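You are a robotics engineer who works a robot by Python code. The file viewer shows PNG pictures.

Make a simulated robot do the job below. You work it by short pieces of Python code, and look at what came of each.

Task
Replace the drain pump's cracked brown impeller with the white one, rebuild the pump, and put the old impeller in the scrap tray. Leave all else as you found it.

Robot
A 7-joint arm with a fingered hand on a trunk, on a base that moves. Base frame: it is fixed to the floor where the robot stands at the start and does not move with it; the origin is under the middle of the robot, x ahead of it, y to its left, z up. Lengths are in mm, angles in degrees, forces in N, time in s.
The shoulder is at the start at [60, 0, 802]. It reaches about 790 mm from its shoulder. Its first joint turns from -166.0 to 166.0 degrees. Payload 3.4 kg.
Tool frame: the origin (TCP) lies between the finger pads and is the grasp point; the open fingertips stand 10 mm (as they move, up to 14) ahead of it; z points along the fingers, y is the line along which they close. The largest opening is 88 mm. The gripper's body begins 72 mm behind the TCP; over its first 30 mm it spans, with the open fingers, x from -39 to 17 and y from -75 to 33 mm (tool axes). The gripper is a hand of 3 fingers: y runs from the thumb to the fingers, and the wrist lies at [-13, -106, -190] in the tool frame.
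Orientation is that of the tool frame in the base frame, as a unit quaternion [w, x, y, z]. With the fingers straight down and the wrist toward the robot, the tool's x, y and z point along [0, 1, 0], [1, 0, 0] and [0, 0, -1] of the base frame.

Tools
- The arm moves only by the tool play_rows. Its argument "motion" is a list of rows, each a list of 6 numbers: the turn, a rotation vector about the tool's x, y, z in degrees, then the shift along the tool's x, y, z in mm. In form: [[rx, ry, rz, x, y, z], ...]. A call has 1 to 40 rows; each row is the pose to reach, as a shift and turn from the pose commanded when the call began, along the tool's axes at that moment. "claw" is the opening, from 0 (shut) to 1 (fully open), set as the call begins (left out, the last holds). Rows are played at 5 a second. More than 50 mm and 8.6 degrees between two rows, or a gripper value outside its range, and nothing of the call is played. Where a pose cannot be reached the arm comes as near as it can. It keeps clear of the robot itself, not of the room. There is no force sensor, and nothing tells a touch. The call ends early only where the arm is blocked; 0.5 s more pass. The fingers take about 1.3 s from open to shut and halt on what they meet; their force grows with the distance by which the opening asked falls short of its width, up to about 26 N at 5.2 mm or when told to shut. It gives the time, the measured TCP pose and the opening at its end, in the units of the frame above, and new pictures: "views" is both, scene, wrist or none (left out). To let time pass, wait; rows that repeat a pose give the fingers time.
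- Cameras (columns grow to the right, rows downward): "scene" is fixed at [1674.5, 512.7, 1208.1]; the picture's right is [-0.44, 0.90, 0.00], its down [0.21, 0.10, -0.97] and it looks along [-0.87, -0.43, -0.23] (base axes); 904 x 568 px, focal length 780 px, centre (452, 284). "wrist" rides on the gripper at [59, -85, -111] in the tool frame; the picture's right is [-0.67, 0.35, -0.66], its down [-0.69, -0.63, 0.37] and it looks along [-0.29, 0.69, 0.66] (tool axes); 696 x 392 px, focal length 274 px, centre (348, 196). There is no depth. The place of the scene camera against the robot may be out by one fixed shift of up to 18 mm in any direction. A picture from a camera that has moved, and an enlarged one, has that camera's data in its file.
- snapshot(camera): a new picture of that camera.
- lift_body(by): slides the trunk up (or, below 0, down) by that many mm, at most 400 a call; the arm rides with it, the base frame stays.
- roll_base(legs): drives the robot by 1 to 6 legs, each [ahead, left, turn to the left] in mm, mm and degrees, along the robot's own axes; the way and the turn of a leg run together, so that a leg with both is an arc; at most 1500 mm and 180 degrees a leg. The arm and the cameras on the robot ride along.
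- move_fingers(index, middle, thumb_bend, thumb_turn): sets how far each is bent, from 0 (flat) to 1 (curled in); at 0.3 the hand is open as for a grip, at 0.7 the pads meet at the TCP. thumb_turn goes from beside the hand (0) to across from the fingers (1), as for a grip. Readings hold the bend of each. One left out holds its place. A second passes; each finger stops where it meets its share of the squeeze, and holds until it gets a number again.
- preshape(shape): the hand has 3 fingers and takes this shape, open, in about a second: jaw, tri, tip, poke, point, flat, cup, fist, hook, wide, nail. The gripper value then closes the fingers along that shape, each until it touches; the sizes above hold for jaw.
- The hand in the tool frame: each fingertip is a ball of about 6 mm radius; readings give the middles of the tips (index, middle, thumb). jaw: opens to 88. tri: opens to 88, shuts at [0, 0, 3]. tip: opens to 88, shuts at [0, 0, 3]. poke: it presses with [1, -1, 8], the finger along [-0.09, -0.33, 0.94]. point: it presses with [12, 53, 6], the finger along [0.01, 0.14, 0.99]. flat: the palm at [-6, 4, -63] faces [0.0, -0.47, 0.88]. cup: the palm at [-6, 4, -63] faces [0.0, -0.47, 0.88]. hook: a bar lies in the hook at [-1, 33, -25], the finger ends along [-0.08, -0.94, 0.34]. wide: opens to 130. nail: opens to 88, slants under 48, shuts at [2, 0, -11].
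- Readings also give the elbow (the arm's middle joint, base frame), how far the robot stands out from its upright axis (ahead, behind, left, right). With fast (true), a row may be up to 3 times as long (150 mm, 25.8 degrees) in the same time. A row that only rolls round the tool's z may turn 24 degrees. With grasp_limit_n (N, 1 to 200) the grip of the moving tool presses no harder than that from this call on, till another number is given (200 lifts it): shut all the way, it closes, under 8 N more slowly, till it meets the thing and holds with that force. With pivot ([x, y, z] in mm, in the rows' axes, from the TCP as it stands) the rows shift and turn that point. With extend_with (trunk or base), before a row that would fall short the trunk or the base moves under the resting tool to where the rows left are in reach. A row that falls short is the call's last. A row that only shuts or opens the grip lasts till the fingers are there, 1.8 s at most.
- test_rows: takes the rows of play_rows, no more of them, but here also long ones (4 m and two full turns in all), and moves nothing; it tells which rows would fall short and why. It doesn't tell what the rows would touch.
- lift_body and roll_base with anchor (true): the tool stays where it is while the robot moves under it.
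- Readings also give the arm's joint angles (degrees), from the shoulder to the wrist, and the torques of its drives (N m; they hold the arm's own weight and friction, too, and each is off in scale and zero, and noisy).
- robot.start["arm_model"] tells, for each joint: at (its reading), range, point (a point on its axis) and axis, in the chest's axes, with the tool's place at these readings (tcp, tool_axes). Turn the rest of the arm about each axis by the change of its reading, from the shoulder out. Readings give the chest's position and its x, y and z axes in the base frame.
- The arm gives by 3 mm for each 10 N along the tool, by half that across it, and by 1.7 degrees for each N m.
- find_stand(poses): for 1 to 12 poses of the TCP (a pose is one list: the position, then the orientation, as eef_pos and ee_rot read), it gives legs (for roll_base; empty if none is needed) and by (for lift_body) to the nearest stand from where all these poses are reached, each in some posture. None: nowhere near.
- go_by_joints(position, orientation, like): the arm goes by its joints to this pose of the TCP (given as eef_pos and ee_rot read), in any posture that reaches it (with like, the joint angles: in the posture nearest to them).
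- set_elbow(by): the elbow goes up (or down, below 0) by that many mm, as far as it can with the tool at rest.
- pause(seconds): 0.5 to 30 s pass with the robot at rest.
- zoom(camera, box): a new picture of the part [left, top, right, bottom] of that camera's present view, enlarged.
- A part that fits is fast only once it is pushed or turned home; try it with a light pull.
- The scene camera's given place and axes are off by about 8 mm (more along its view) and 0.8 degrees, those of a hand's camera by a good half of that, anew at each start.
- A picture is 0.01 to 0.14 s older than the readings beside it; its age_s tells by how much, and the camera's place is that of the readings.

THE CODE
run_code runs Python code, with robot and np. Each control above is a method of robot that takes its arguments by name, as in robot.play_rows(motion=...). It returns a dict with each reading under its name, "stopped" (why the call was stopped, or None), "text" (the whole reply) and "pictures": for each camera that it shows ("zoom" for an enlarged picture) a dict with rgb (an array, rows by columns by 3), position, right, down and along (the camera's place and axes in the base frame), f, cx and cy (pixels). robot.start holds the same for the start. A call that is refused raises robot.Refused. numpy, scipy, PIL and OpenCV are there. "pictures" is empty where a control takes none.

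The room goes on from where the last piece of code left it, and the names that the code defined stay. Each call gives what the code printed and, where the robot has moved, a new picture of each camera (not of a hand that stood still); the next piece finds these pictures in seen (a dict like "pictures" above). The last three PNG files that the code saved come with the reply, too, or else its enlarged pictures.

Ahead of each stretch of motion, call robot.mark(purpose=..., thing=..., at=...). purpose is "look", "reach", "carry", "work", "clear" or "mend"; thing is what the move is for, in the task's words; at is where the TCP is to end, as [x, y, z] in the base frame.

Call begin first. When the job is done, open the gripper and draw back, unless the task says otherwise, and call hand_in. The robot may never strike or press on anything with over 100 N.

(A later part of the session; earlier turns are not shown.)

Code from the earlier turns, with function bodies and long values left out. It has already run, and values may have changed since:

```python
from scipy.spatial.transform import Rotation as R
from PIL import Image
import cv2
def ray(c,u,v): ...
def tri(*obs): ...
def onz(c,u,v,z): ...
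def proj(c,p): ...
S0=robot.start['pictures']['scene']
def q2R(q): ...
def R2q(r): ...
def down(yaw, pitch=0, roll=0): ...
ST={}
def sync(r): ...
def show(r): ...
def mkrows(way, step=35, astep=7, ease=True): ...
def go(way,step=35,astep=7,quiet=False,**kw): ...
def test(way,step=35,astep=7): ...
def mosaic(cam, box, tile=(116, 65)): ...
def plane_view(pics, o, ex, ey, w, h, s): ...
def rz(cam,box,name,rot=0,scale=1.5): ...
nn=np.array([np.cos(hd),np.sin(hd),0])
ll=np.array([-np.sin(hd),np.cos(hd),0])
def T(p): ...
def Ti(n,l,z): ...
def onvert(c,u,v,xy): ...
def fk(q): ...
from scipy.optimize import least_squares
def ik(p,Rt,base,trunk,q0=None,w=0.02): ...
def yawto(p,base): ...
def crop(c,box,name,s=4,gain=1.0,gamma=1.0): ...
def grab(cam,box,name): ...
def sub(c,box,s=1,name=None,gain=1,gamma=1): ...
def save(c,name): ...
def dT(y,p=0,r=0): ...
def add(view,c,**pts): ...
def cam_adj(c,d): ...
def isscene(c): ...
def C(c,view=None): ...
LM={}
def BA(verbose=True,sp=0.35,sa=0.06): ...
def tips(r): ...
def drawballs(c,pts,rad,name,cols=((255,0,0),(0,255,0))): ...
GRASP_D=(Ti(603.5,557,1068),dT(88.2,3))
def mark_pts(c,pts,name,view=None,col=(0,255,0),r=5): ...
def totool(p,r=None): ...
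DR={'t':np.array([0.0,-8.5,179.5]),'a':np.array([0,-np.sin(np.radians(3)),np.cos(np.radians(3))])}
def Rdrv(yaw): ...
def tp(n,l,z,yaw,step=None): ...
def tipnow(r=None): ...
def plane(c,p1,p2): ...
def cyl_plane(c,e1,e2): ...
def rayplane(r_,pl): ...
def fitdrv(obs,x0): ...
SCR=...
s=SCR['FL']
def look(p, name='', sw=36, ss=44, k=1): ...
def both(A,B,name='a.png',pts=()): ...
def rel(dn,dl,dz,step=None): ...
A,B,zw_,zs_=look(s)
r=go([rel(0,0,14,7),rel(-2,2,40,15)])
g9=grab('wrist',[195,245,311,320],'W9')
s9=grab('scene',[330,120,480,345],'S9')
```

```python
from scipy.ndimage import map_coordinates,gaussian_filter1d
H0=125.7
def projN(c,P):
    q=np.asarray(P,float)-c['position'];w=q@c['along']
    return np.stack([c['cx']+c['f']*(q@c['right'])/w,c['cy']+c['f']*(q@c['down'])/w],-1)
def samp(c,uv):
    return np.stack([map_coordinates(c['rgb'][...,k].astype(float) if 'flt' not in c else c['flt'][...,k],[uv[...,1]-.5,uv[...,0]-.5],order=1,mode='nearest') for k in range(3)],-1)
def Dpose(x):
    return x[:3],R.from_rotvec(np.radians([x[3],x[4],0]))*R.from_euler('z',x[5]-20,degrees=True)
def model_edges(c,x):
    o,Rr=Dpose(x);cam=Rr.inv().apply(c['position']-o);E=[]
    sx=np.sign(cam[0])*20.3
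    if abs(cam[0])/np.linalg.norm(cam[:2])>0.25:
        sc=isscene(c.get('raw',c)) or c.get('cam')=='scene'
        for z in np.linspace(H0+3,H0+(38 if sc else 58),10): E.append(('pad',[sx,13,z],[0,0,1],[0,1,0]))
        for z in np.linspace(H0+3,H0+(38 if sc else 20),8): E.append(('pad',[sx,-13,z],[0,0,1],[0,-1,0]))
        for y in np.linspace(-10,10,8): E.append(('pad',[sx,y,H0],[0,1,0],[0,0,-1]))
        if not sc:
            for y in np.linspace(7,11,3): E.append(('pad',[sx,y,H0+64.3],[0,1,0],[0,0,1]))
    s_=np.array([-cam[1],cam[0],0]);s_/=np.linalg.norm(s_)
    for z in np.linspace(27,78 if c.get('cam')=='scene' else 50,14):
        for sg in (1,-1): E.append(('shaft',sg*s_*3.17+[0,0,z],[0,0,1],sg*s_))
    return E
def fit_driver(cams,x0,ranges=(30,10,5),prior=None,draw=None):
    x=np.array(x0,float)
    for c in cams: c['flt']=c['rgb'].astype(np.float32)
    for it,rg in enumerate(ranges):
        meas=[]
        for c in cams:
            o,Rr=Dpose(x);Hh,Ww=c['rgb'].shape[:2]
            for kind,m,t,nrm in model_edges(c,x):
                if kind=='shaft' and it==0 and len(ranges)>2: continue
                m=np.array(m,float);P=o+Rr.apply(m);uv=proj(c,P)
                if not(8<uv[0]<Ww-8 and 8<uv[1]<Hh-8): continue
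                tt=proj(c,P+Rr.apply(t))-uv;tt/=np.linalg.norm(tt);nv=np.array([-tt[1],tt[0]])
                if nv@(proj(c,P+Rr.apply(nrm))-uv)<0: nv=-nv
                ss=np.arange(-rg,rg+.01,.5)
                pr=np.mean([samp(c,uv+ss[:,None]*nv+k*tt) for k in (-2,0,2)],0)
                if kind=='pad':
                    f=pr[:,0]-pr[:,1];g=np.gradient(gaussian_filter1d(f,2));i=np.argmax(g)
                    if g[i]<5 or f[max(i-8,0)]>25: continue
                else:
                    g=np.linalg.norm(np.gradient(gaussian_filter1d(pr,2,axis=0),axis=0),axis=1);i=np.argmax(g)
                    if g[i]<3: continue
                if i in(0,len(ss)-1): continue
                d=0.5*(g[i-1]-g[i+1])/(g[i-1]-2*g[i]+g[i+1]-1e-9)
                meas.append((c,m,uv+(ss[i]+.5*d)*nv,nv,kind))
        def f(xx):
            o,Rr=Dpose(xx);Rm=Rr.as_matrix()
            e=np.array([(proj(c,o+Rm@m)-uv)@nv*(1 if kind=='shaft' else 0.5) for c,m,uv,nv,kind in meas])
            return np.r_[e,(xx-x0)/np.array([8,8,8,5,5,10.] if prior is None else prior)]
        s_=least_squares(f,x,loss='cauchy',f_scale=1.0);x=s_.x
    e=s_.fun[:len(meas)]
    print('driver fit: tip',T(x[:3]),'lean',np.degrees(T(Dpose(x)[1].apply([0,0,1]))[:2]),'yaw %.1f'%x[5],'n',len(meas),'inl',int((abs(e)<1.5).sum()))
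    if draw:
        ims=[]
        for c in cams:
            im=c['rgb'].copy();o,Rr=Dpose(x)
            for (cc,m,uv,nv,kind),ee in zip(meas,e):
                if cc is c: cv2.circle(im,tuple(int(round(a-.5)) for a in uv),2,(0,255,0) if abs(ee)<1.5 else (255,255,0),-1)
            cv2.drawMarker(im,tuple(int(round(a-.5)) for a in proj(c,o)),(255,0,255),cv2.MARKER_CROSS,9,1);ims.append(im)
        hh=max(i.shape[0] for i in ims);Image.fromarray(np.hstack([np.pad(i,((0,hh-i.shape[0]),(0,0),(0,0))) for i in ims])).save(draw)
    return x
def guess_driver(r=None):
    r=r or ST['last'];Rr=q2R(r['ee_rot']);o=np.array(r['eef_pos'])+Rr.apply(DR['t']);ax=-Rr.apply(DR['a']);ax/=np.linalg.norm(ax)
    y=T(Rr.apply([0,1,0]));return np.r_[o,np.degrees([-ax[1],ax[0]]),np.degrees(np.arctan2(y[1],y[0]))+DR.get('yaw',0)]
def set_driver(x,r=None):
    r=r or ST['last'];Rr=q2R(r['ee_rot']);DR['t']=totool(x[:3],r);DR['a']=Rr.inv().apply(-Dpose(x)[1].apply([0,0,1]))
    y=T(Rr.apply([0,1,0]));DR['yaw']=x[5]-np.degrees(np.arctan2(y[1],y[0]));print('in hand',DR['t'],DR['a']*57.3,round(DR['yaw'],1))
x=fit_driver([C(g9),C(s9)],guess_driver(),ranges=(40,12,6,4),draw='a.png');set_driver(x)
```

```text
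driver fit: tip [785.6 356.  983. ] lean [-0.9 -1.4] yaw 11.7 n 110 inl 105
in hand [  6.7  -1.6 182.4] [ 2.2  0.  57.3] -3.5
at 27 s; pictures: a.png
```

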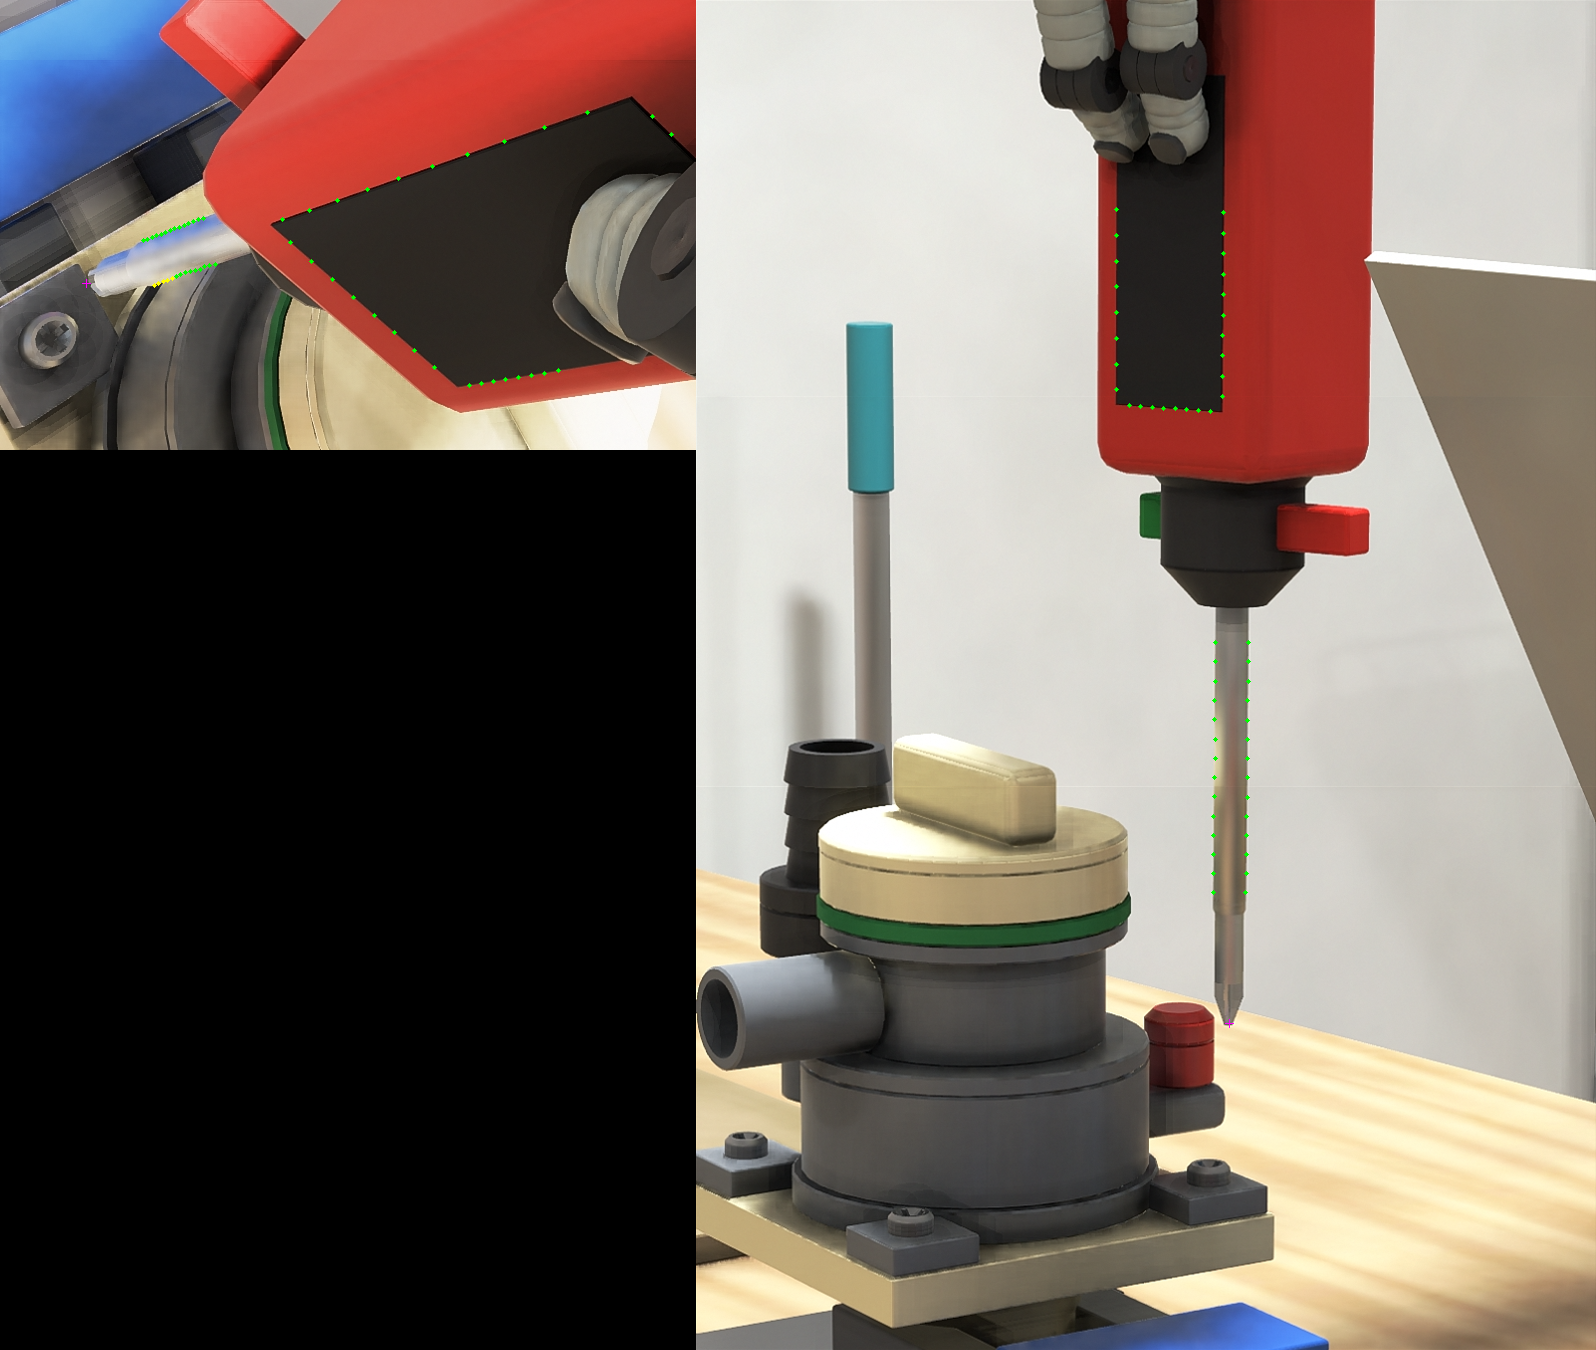

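```python
for k in ('padBL','padTL','rplus','hr','hy','yplus','kFL','kFR'): print(k,T(LM[k]))
HR=T(LM['hr']);sync(ST['last'])
way=[tp(760,378,1008,26),tp(690,455,1015,52),tp(630,530,1000,78),tp(HR[0]+3,HR[1]-4,978,90,25),tp(HR[0],HR[1],958,91.5,12)]
robot.mark(purpose='carry',thing='red screwdriver to its block',at=[float(x) for x in way[-1][0]])
r=go(way,step=35);print(tipnow())
def wlook(): return grab('wrist',[195,245,311,320],'Wd')
gw=wlook();x=fit_driver([C(gw)],guess_driver(),ranges=(20,8,4),prior=[1,1,1,.5,.5,2])
c=sub(gw,[0,190,240,370],4)
mark_pts(c,[LM['hr'],x[:3],Ti(*T(x[:3])[:2],HR[2])],'a.png',r=3)
```

```text
padBL [ 592.4  538.5 1011.2]
padTL [ 591.9  538.8 1075.5]
rplus [ 604.8  558.9 1106.7]
hr [606.5 558.1 949.8]
hy [603.9 471.7 951. ]
yplus [ 607.   471.  1075.8]
kFL [573.2 611.8 948.9]
kFR [568.  421.7 948.9]
{'stopped': None, 'clock': 30.0, 'eef_pos': [763.0, 319.2, 1141.4], 'ee_rot': [0.018, 0.163, 0.987, -0.004], 'width': 29.7, 'bend': [0.56, 0.55, 0.6, 1.0], 'joint angles': [-36.0, 20.6, -4.1, 77.5, 35.7, 64.0, -70.8], 'joint torques': [-0.2, -12.02, 0.54, -6.95, 0.68, -0.37, 0.03], 'robot x, y, heading': [251.4, 139.5, -20.4], 'trunk travel left (down, up)': [-583.0, 7.0], 'elbow': [425.9, 150.8, 1341.2]}
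err [1.8 0.6 0.9] [-0.1  0.1 -0.3]
[607.8 558.9 958.9]
driver fit: tip [607.2 559.6 958.9] lean [0.1 0.1] yaw 87.7 n 11 inl 11
at 30 s; pictures: scene, wrist, a.png
```

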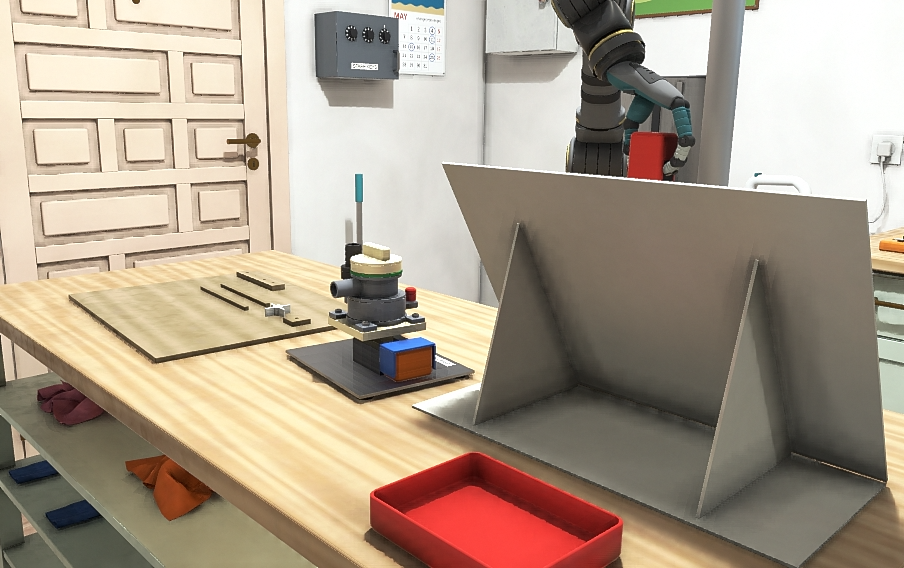

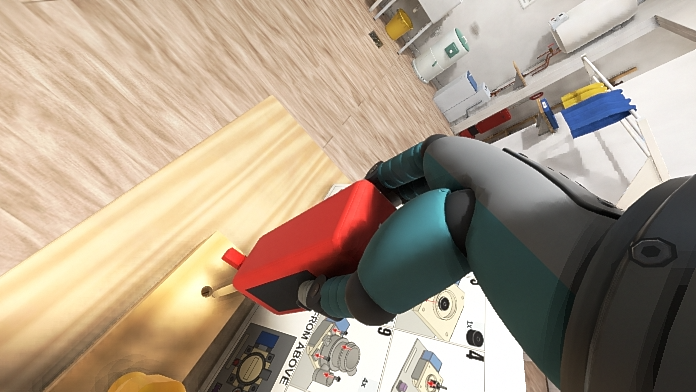

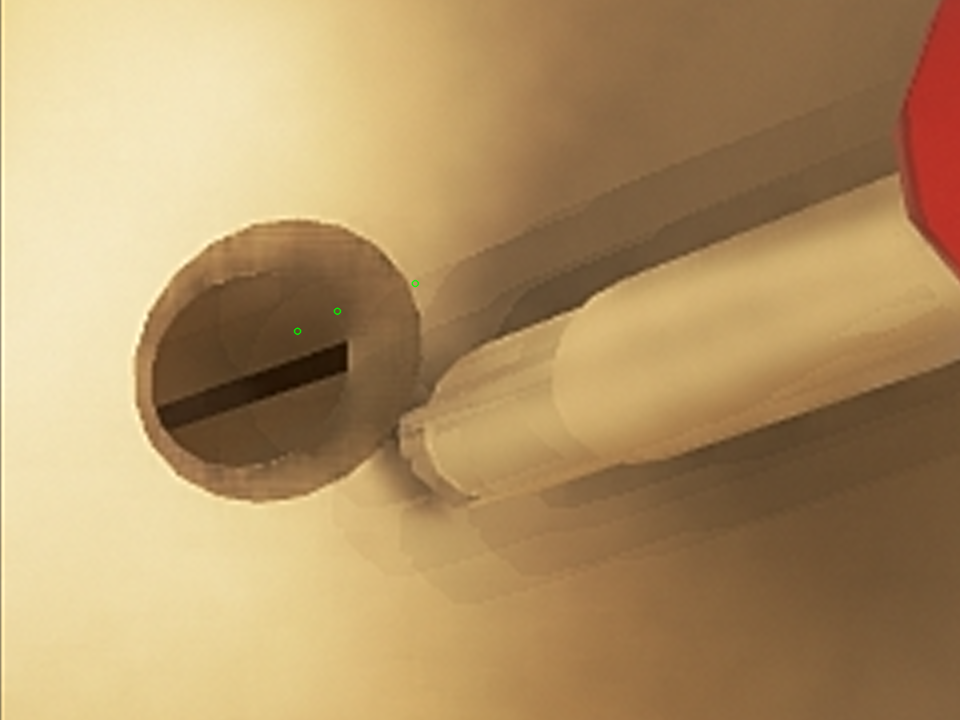

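```python
print(r['fingertips'])
gw=grab('wrist',[190,250,306,335],'W10')
gwc=C(gw)
# correct this view on the hole
def align(c,P,uv):
    _,d1=ray(c,*uv);d2=np.array(P)-c['position'];d2/=np.linalg.norm(d2);Rr=R.from_rotvec(np.cross(d1,d2));o=dict(c)
    for k in ('right','down','along'): o[k]=Rr.apply(c[k])
    return o
s10=grab('scene',[590,90,740,184],'S10')
x=fit_driver([gwc],guess_driver(),ranges=(60,30,10,5,4),prior=[10,10,10,5,5,10],draw='a.png')
hole_seen=onz(C(c),278,360,HR[2]);print('hole seen',T(hole_seen),'tip seen',T(onz(C(c),412,462,T(x[:3])[2])))
o,Rr=Dpose(x)
mark_pts(s10,[o+Rr.apply([a,b,220]) for a in (-20,20) for b in (-20,20)],'b.png')
```

```text
[[5.5, 21.1, 3.4], [-7.9, 21.7, 2.9], [-2.6, -26.5, 2.3]]
driver fit: tip [608.5 550.7 960.8] lean [0.1 1.8] yaw 95.6 n 54 inl 48
hole seen [606.6 556.9 949.8] tip seen [611.3 554.  960.8]
at 30 s; pictures: a.png, b.png
```

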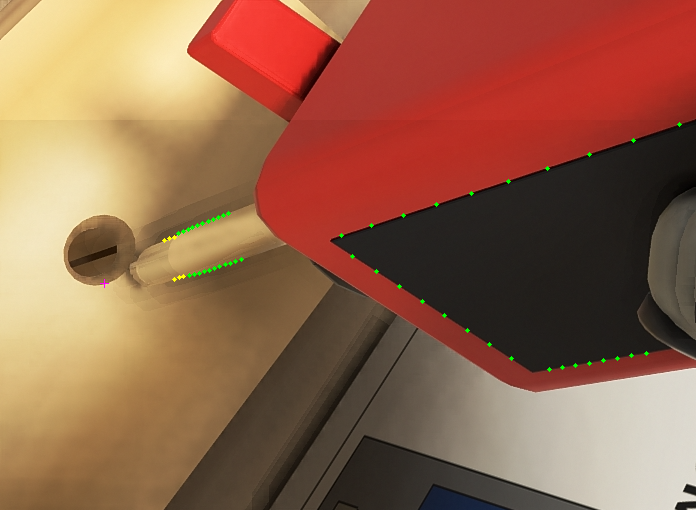

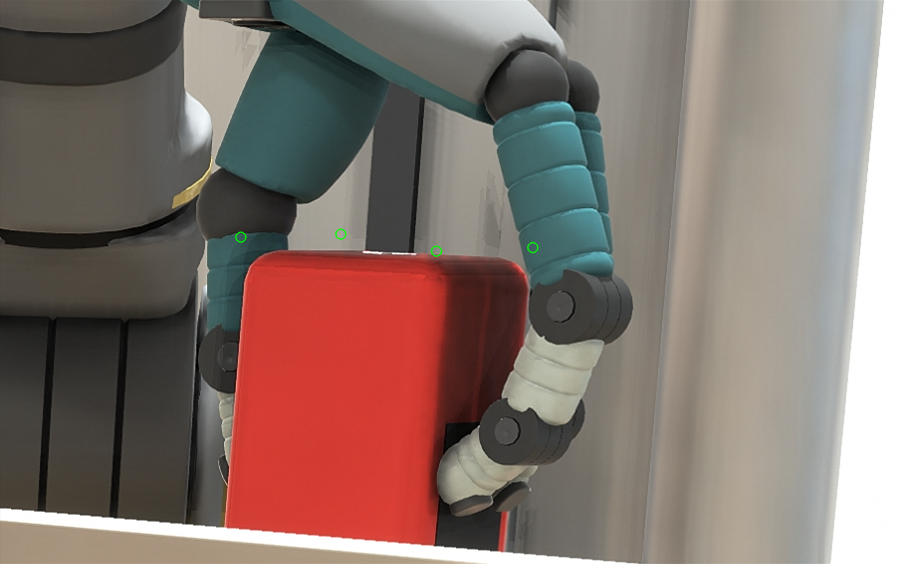

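```python
tipw=onz(C(c),412,462,958.4);print(T(tipw),T(hole_seen))
grip=np.array(r['eef_pos'])+q2R(r['ee_rot']).apply([-1,-2.5,3])
DR['t']=totool(tipw);a_=tipw-grip;DR['a']=q2R(r['ee_rot']).inv().apply(a_/np.linalg.norm(a_));DR['yaw']=3
print(DR['t'],DR['a']*57.3)
sync(ST['last']);h=T(hole_seen)
robot.mark(purpose='carry',thing='red screwdriver into its block',at=[float(x) for x in tp(h[0],h[1],886,86)[0]])
r=go([tp(h[0],h[1],956,88,3),tp(h[0],h[1],942,87,7),tp(h[0]-0.3,h[1]+0.5,900,86,14),tp(h[0]-0.3,h[1]+0.5,886,86,7)]);print(tipnow(),r['fingertips'])
```

```text
[611.7 554.6 958.4] [606.6 556.9 949.8]
[  2.9  -6.  183. ] [ 1.3 -1.1 57.3]
{'stopped': None, 'clock': 32.6, 'eef_pos': [758.7, 318.2, 1068.6], 'ee_rot': [0.014, 0.205, 0.979, 0.012], 'width': 29.0, 'bend': [0.56, 0.56, 0.55, 1.0], 'joint angles': [-34.6, 20.6, -2.1, 91.4, 41.3, 50.0, -76.5], 'joint torques': [-0.06, -10.57, 0.78, -6.99, 0.66, -0.17, 0.03], 'robot x, y, heading': [251.4, 139.5, -20.4], 'trunk travel left (down, up)': [-583.0, 7.0], 'elbow': [425.6, 149.3, 1342.3]}
err [-1.7 -0.8 -0.5] [ 0.5 -0.3  0.4]
[605.2 557.7 885.5] [[5.5, 21.1, 3.4], [-7.9, 21.7, 2.9], [0.1, -27.4, 2.5]]
at 33 s; pictures: scene, wrist
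```

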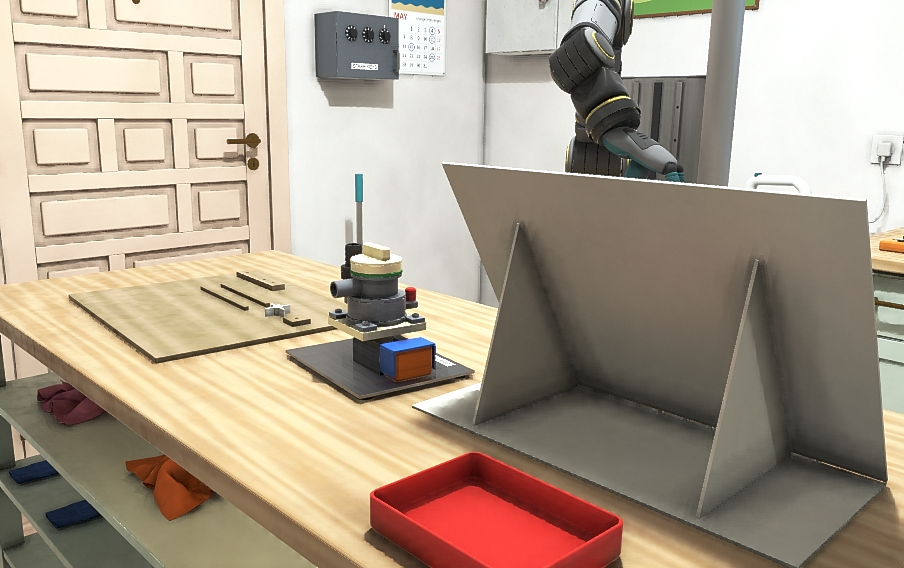

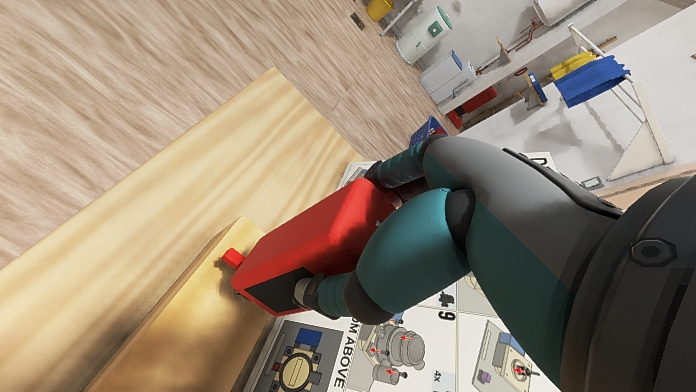

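```python
sync(ST['last'])
print(T(dT(90,0,40).apply([0,0,1])),T(dT(90,0,-40).apply([0,0,1])))
```

```text
[-0.6  0.  -0.8] [ 0.6 -0.  -0.8]
at 33 s; pictures: none, as the robot has not moved
```

```python
def fp(n,l,z,Rr,off,step=None):
    w=(Ti(n,l,z)-Rr.apply(off),Rr);return w+(step,) if step else w
MID=np.array([-9.2,35.5,3.])
p0=T(ST['p'])
way=[(Ti(p0[0]-22,p0[1],p0[2]-2),dT(87,1,-7)),(Ti(555,553,1048),dT(88,0,-20)),fp(548,560,1005,dT(88,0,-36),MID),fp(556,559,984,dT(88,0,-40),MID,15)]
test(way)
robot.mark(purpose='clear',thing='red screwdriver',at=[float(x) for x in ST['p']])
r=robot.play_rows(motion=[[0,0,0,0,0,0]],claw=0.68);print(r['width'],r['fingertips']);ST['last']=r
robot.mark(purpose='reach',thing="red screwdriver's direction slide",at=[float(x) for x in way[-1][0]])
r=go(way,step=28);print(r['fingertips'],[T(p) for p in tips(r)])
g11=grab('wrist',[270,110,500,290],'W11');save(g11,'a.png')
```

```text
8 every row is in reach
fingertips at the last pose, as now bent (base frame): [[698.0, 326.0, 976.0], [708.0, 323.0, 985.0], [683.0, 280.0, 980.0]]
61.6 [[5.7, 35.9, 4.0], [-9.3, 35.9, 3.6], [0.2, -36.5, 3.0]]
{'stopped': None, 'clock': 37.4, 'eef_pos': [692.1, 305.9, 981.9], 'ee_rot': [0.335, 0.181, 0.922, -0.067], 'width': 61.3, 'bend': [0.42, 0.43, 0.42, 0.99], 'joint angles': [6.1, 10.7, 55.9, 137.6, 23.1, -17.7, -82.3], 'joint torques': [-0.64, -4.49, 1.05, -4.91, -0.03, -0.59, 0.02], 'robot x, y, heading': [251.4, 139.5, -20.4], 'trunk travel left (down, up)': [-583.0, 7.0], 'elbow': [383.2, 115.2, 1364.4]}
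err [0.1 0.3 1.5] [-0.1  0.1 -0.3]
[[5.7, 35.9, 4.0], [-9.3, 35.9, 3.6], [0.2, -36.5, 3.0]] [array([545.4, 560.1, 975.1]), array([556.6, 559.7, 985. ]), array([546.1, 487.6, 979.6])]
at 37 s; pictures: scene, wrist, a.png
```

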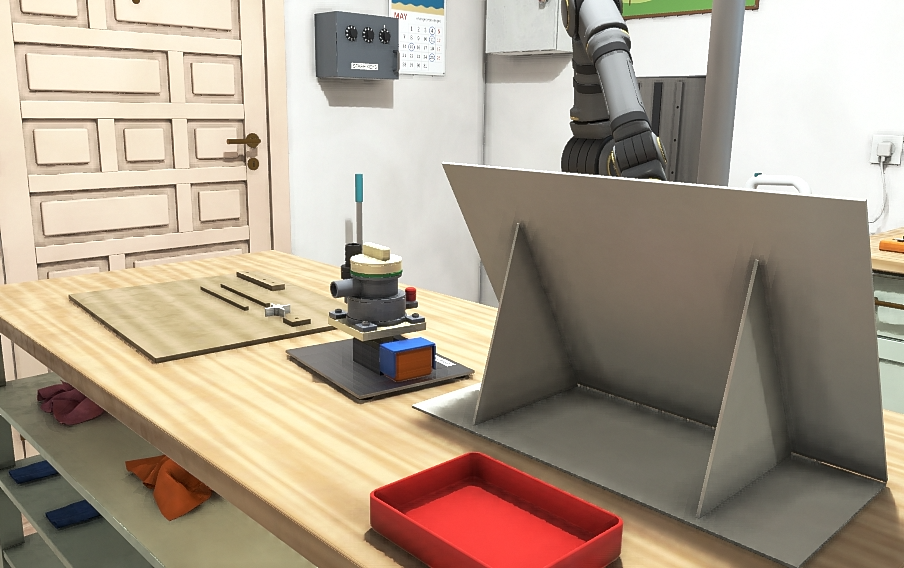

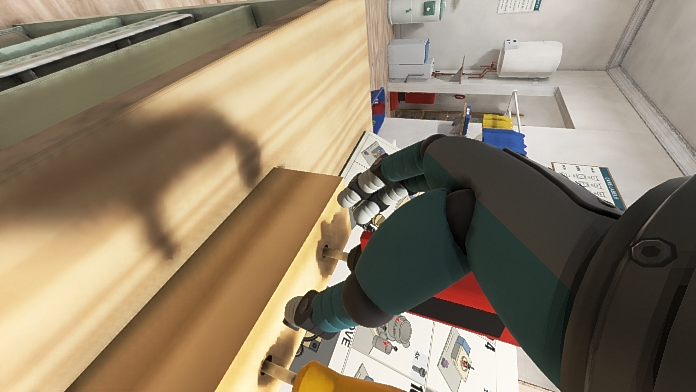

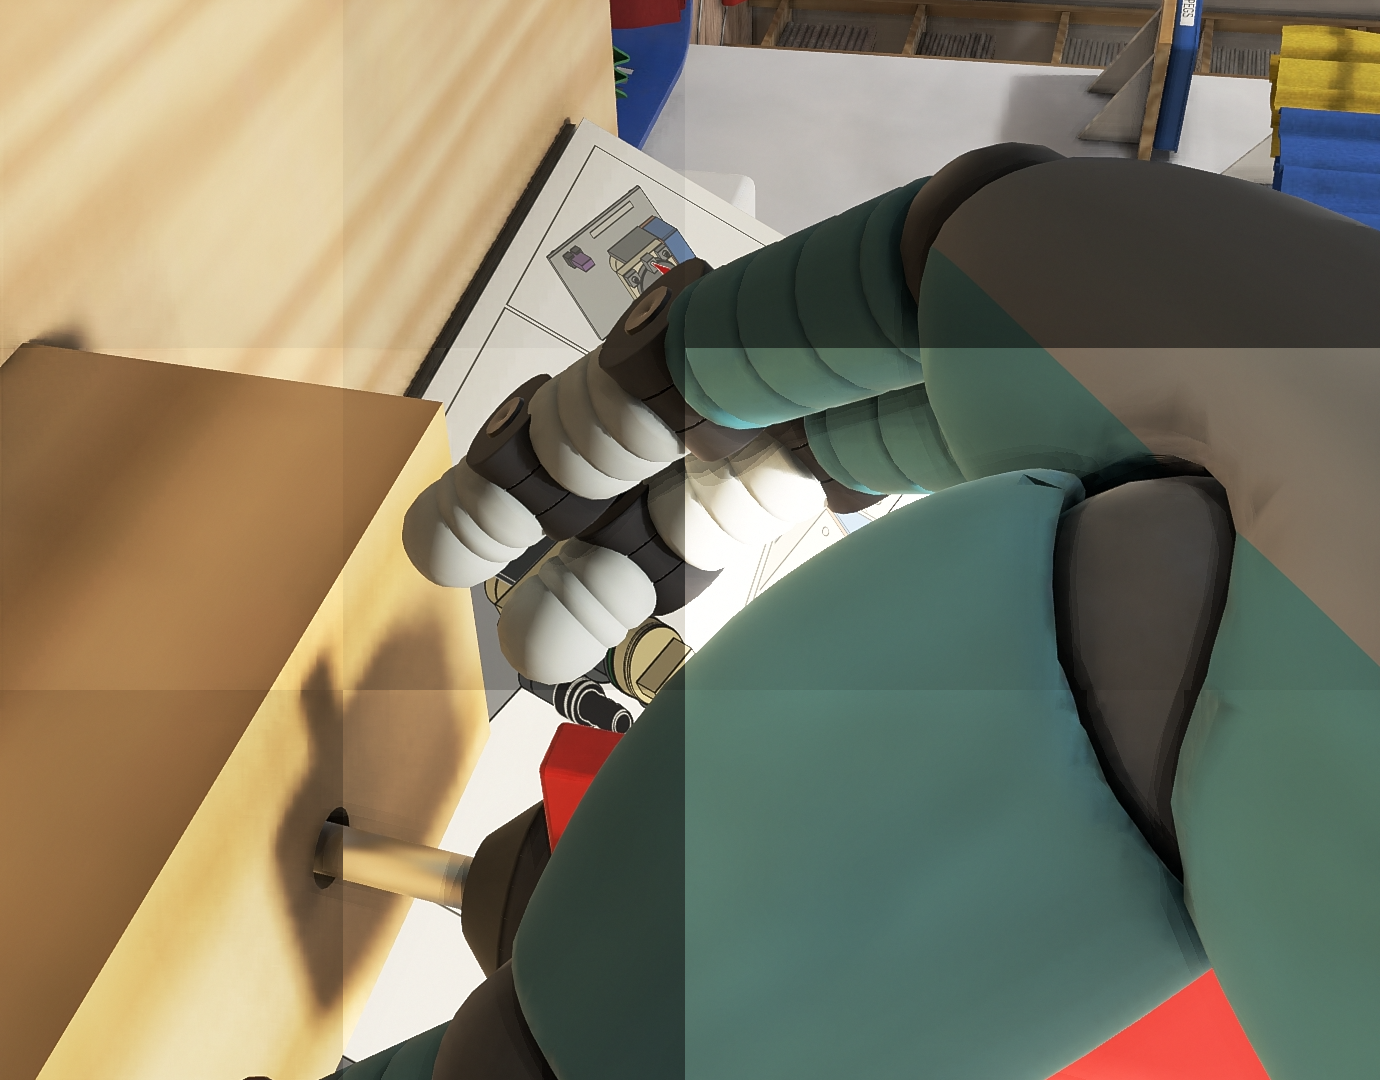

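```python
c=C(g11)
def onn(c,u,v,n):
    o,d=ray(c,u,v);return T(o+d*(n-o@nn)/(d@nn))
for uv in [(562,723),(541,768)]: print([onn(c,*uv,n) for n in (574,576,578)])
print('hole',T(onz(c,332,847,949.5)),'kFL',T(onz(c,442,402,949)),proj(c,LM['hr']),proj(c,LM['kFL']))
print('nose bottom',onn(c,470,885,606), 'middle tip',proj(c,tips(r)[1]))
```

```text
[array([574. , 559.5, 984.6]), array([576. , 561.1, 983.9]), array([578. , 562.6, 983.3])]
[array([574. , 552.8, 984.3]), array([576. , 554.3, 983.7]), array([578. , 555.7, 983. ])]
hole [609.6 559.  949.5] kFL [576.4 613.6 949. ] [327.3 838.9] [434.4 391.9]
nose bottom [606.  556.2 970.8] middle tip [553.9 615.3]
at 37 s; pictures: none, as the robot has not moved
```

```python
sync(ST['last']);MID=np.array(r['fingertips'][1]);Rs=dT(88,0,-40)
way=[fp(567,558,986.5,Rs,MID,11),fp(584,557.8,986.5,Rs,MID,4.5)]
robot.mark(purpose='work',thing="red screwdriver's direction slide",at=[float(x) for x in way[-1][0]])
r=go(way);print(r['fingertips'],[T(p) for p in tips(r)])
g12=grab('wrist',[290,170,406,290],'W12');sub(g12,[0,0,696,720],1.5,'a.png');
```

```text
{'stopped': None, 'clock': 38.7, 'eef_pos': [715.0, 294.8, 983.3], 'ee_rot': [0.335, 0.175, 0.923, -0.066], 'width': 60.9, 'bend': [0.42, 0.43, 0.42, 0.99], 'joint angles': [7.7, 14.5, 53.9, 133.5, 19.0, -15.3, -83.7], 'joint torques': [1.02, -6.01, 0.93, -6.07, -0.1, -0.99, 0.08], 'robot x, y, heading': [251.4, 139.5, -20.4], 'trunk travel left (down, up)': [-583.0, 7.0], 'elbow': [394.4, 103.9, 1357.2]}
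err [-2.4  0.1  0. ] [-0.2  0.1  0.4]
[[5.7, 35.9, 4.0], [-9.1, 36.3, 3.2], [0.2, -36.5, 3.0]] [array([570.2, 557.5, 976.4]), array([581.1, 557.6, 986.5]), array([571.8, 485. , 981. ])]
at 39 s; pictures: scene, wrist, a.png
```

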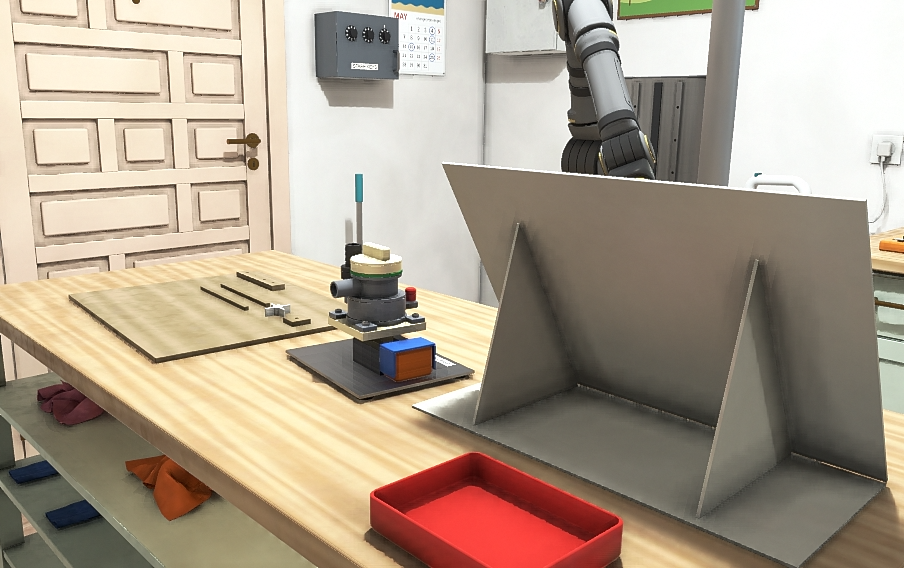

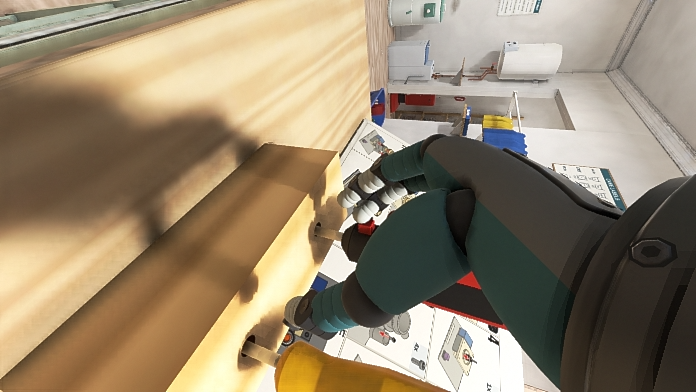

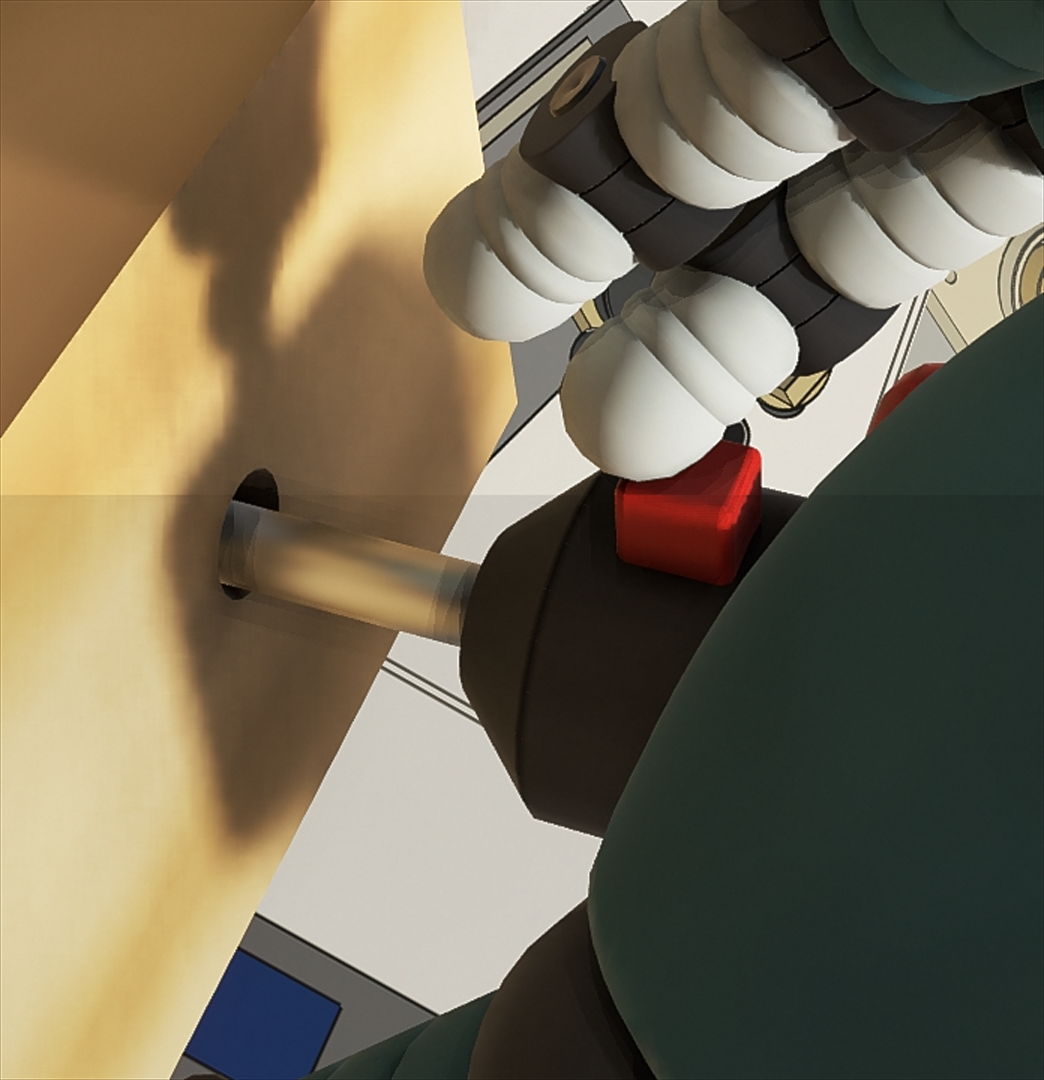

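```python
c=C(sub(g12,[0,0,696,720],1.5))
def onl(c,u,v,l):
    o,d=ray(c,u,v);return T(o+d*(l-o@ll)/(d@ll))
print('hole',T(onz(c,249,534,950)),'shaft at hole',onl(c,226,543,557),'shaft at nose',onl(c,490,611,557))
for uv in [(617,484),(735,515),(760,455),(620,558),(730,585)]: print(uv,onl(c,*uv,553.5),onl(c,*uv,561))
print(proj(c,tips(r)[1]))
```

```text
hole [606.9 557.7 950. ] shaft at hole [607.8 557.  948. ] shaft at nose [609.1 557.  971.3]
(617, 484) [586.5 553.5 985.2] [595.5 561.  981.8]
(735, 515) [587.3 553.5 993.8] [596.4 561.  991. ]
(760, 455) [580.6 553.5 996. ] [589.2 561.  993.3]
(620, 558) [594.6 553.5 984.7] [604.2 561.  981.3]
(730, 585) [595.1 553.5 993. ] [604.7 561.  990.2]
[647.1 392.4]
at 39 s; pictures: none, as the robot has not moved
```

```python
way=[fp(562,558,989,Rs,MID,22),(Ti(553,540,1020),dT(88,0,-30)),(Ti(562,555,1052),dT(88,0,-16)),(Ti(590,557.5,1065),dT(88,1,-4)),(Ti(610,557.5,1066),dT(88,1,0),20)]
robot.mark(purpose='reach',thing='red screwdriver',at=[float(x) for x in way[-1][0]])
r=go(way,step=28);print(T(r['eef_pos']))
g13=grab('wrist',[190,235,306,335],'W13')
x0=np.r_[Ti(605,558,885.5),0,0,88]
c13=C(g13)
# start guess: leaning away from me
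ax=Ti(0.045,0,1);x0[3:5]=np.degrees([-ax[1],ax[0]])
x=fit_driver([c13],x0,ranges=(50,25,10,5,4),prior=[1.5,1.5,0.5,5,5,10],draw='a.png')
o,Rr=Dpose(x);print('axis at grip',T(o+Rr.apply([0,0,178])),'at hole',T(o+Rr.apply([0,0,64])))
```

```text
{'stopped': None, 'clock': 41.1, 'eef_pos': [763.5, 315.4, 1066.8], 'ee_rot': [0.002, 0.188, 0.982, 0.009], 'width': 61.1, 'bend': [0.42, 0.43, 0.42, 0.99], 'joint angles': [2.9, 30.5, 46.7, 87.9, 11.3, 46.6, -59.8], 'joint torques': [-0.28, -8.92, 2.79, -5.65, 0.26, -0.26, 0.01], 'robot x, y, heading': [251.4, 139.5, -20.4], 'trunk travel left (down, up)': [-583.0, 7.0], 'elbow': [457.4, 83.2, 1321.9]}
err [-0.4  0.2  0.8] [ 0.  -0.   0.3]
[ 609.6  557.5 1066.8]
driver fit: tip [605.4 557.9 885.6] lean [ 1.9 -1.2] yaw 85.1 n 23 inl 23
axis at grip [ 611.3  554.  1063.5] at hole [607.5 556.5 949.6]
at 41 s; pictures: scene, wrist, a.png
```

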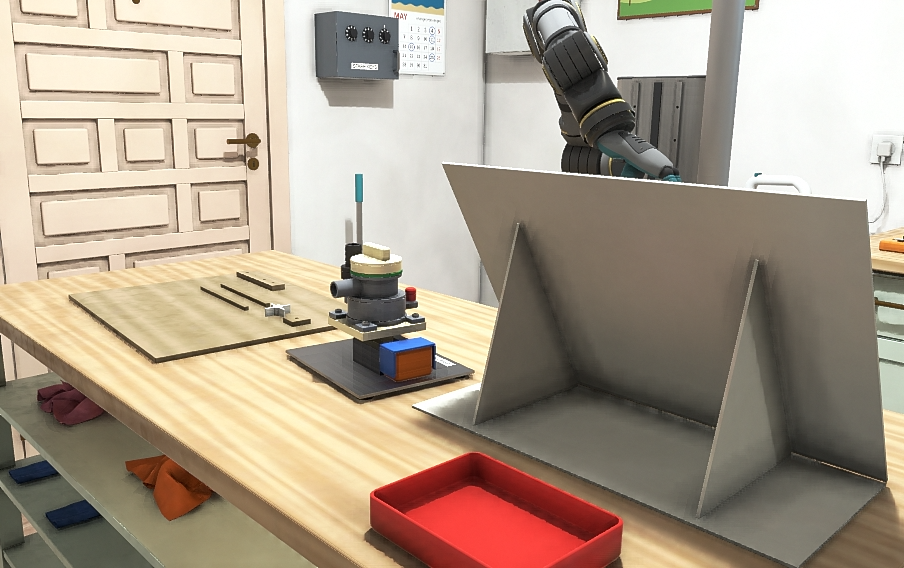

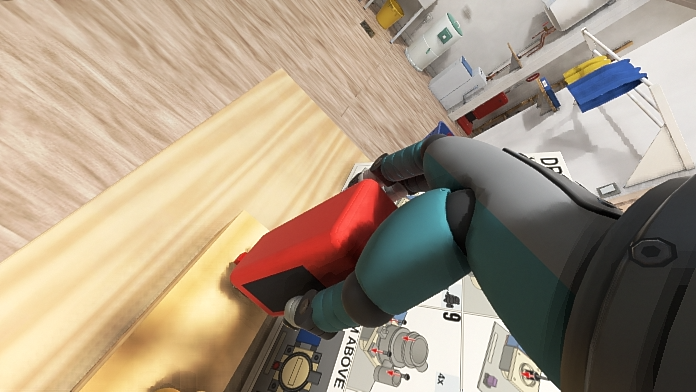

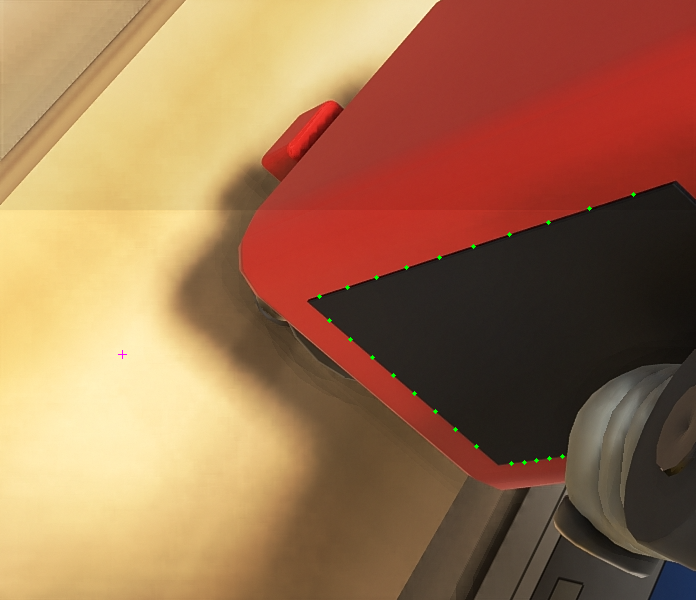

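```python
from scipy.interpolate import PchipInterpolator
def mkrows(way,step=35,astep=7,ease=True):
    P=[ST['p']]+[np.array(w[0],float) for w in way];Q=[ST['R']]+[w[1] for w in way]
    rv=[np.degrees((ST['R'].inv()*q).as_rotvec()) for q in Q]
    s=[0.]
    for i in range(len(way)):
        st=way[i][2] if len(way[i])>2 else step
        s.append(s[-1]+max(np.linalg.norm(P[i+1]-P[i])/st,np.degrees((Q[i].inv()*Q[i+1]).magnitude())/astep,1e-3))
    Y=np.hstack([np.array([T(p) for p in P]),np.array(rv)])
    f=PchipInterpolator(s,Y) if len(way)>1 else (lambda t: Y[0]+(Y[1]-Y[0])*t/s[-1])
    n=max(1,int(np.ceil(s[-1]+(1 if ease and s[-1]>2.5 else 0)-1e-6)))
    while True:
        w=np.ones(n)
        if ease and s[-1]>2.5: w[0]=w[-1]=0.5
        ts=np.cumsum(w)/w.sum()*s[-1];rows=[]
        for t in ts:
            y=f(min(t,s[-1]));rows.append([float(a) for a in np.r_[y[3:],ST['R'].inv().apply(Ti(*y[:3])-ST['p'])]])
        A_=np.array([[0]*6]+rows)
        if np.linalg.norm(np.diff(A_[:,3:],axis=0),axis=1).max()<48 and np.linalg.norm(np.diff(A_[:,:3],axis=0),axis=1).max()<8.4: break
        n+=1
    return rows,P[-1],Q[-1]
def grip(claw,**kw):
    r=robot.play_rows(motion=[[0,0,0,0,0,0]],claw=claw,**kw);ST['last']=r
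    print('grip',r['width'],r['bend'],r['fingertips'],r['stopped']);return r
sync(ST['last'])
robot.mark(purpose='reach',thing='red screwdriver',at=[float(x) for x in ST['p']])
r=grip(0.0)
DR.update(t=np.array([1.5,-3,182.5]),a=np.array([0.8,0,57.3])/57.3,yaw=0)
s=SCR['FL']
way=[(Ti(608,557.5,1085),dT(88,0.5),18),(Ti(607,557.5,1150),dT(88,0.5),28),tp(625,535,998,78),tp(690,452,1015,50),tp(755,378,1008,24),tp(778,354,990,15,25),tp(s[0]-1,s[1]+1,963,15,18)]
robot.mark(purpose='carry',thing='red screwdriver to the front left housing screw',at=[float(x) for x in way[-1][0]])
r=go(way);print(tipnow(),r['fingertips'])
def measure(target=None,draw='b.png',rng=(60,30,12,6,4)):
    x0=guess_driver();gw=grab('wrist',[190,250,306,315],'Wd')
    u0,v0=proj(C(S0),x0[:3]);u1,v1=proj(C(S0),x0[:3]+[0,0,170])
    gs=grab('scene',[int(u0)-75,int(v1)-5,int(u0)+75,int(v0)+22],'Sd')
    cw,cs=C(gw),C(gs)
    x=fit_driver([cw,cs],x0,ranges=rng,draw=None);set_driver(x)
    P=Ti(*target) if target is not None else x[:3]
    u,v=proj(cw,P);A=sub(cw,[int(u)-70,int(v)-90,int(u)+130,int(v)+70],4)
    u,v=proj(cs,P);B=sub(cs,[int(u)-80,int(v)-110,int(u)+80,int(v)+50],4)
    both(A,B,'a.png',pts=[(T(P),(0,255,0)),(T(x[:3]),(255,0,255))])
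    ST['m']=dict(x=x,A=A,B=B,cw=cw,cs=cs,P=P);return x
x=measure(s)
```

```text
grip 34.9 [0.56, 0.56, 0.55, 1.0] [[4.7, 21.8, 3.0], [-10.4, 21.7, 2.4], [-0.2, -26.9, 1.9]] None
{'stopped': None, 'clock': 47.4, 'eef_pos': [857.4, 60.9, 1145.1], 'ee_rot': [0.005, 0.739, 0.673, -0.004], 'width': 28.9, 'bend': [0.56, 0.56, 0.55, 1.0], 'joint angles': [0.7, 24.5, 18.8, 72.6, -10.6, 47.0, 3.5], 'joint torques': [-0.33, -12.76, 1.42, -7.35, 0.04, -0.72, 0.11], 'robot x, y, heading': [251.4, 139.5, -20.4], 'trunk travel left (down, up)': [-583.0, 7.0], 'elbow': [439.2, 80.9, 1332.3]}
err [-2.3 -0.7 -0.4] [ 0.1 -0.1 -0.4]
[782.5 349.  962.6] [[6.7, 21.5, 3.3], [-8.9, 20.3, 4.0], [0.7, -27.3, 2.6]]
driver fit: tip [782.  355.8 964.7] lean [ 0.8 -1.7] yaw 12.1 n 107 inl 94
in hand [  8.1  -1.8 180.3] [ 2.6 -0.4 57.2] -2.5
at 47 s; pictures: scene, wrist, a.png
```

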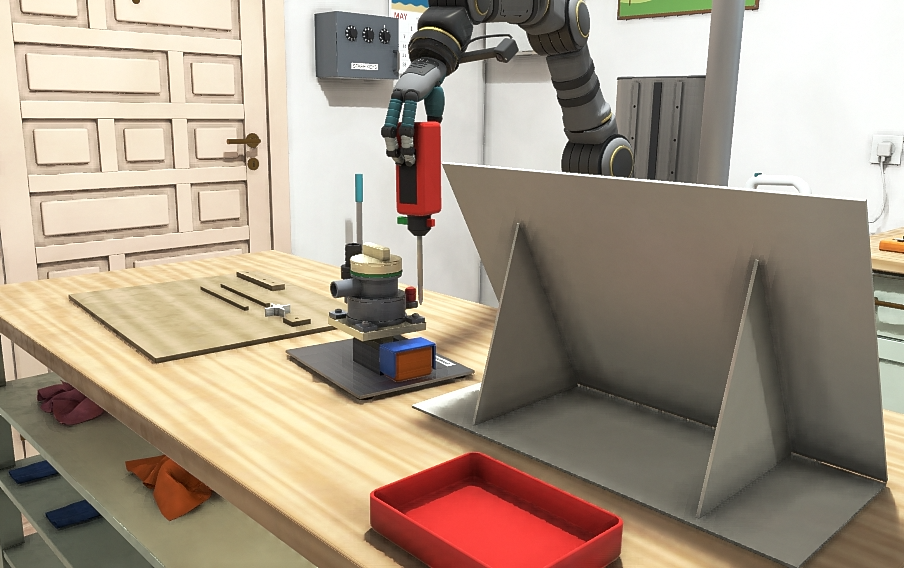

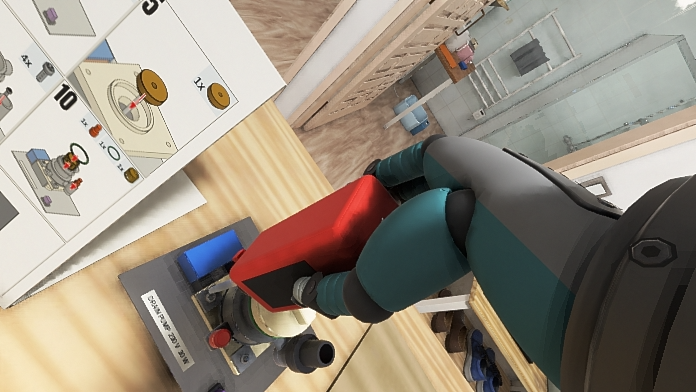

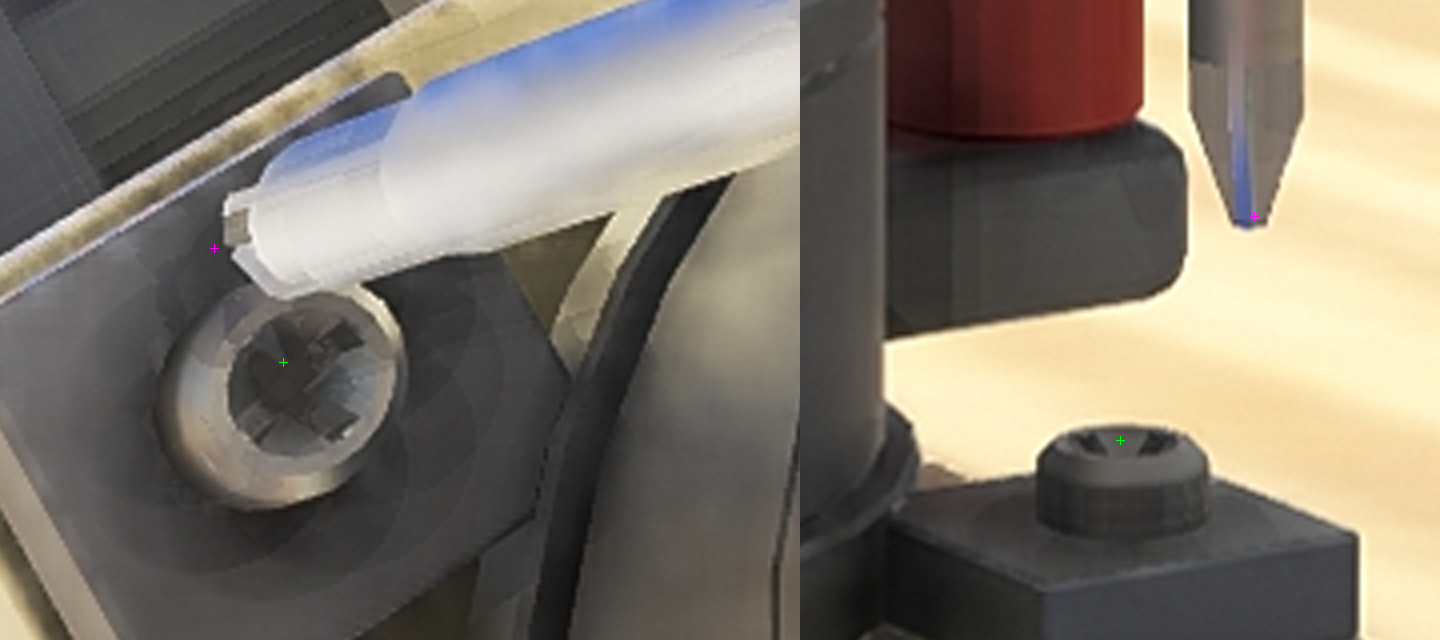

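```python
def aim(sA,tA,sB,tB):
    m=ST['m'];A=align(m['A'],m['P'],sA);B=align(m['B'],m['P'],(sB[0]-800,sB[1]))
    t,e=tri((A,*tA),(B,tB[0]-800,tB[1]));DR['t']=totool(t);sync(ST['last'])
    print('tip',T(t),'rel',T(t-m['P']),e,'in hand',DR['t']);return t
aim((305,381),(240,242),(1123,442),(1248,226))
robot.mark(purpose='reach',thing='front left housing screw',at=[float(x) for x in tp(*s,15)[0]])
r=go([tp(s[0],s[1],957,15,5),tp(s[0],s[1],953.5,15,4)],quiet=True);print(tipnow(),r['joint torques'])
A,B,zw_,zs_=look(s);both(A,B,pts=[(s,(0,255,0))])
```

```text
tip [782.8 356.3 964.5] rel [-2.4  7.2 12.5] [0.2, 0.2] in hand [  8.4  -0.8 180.5]
[784.7 348.8 953.4] [-0.5, -12.21, 1.17, -7.09, -0.05, -0.89, 0.08]
at 48 s; pictures: scene, wrist, a.png
```

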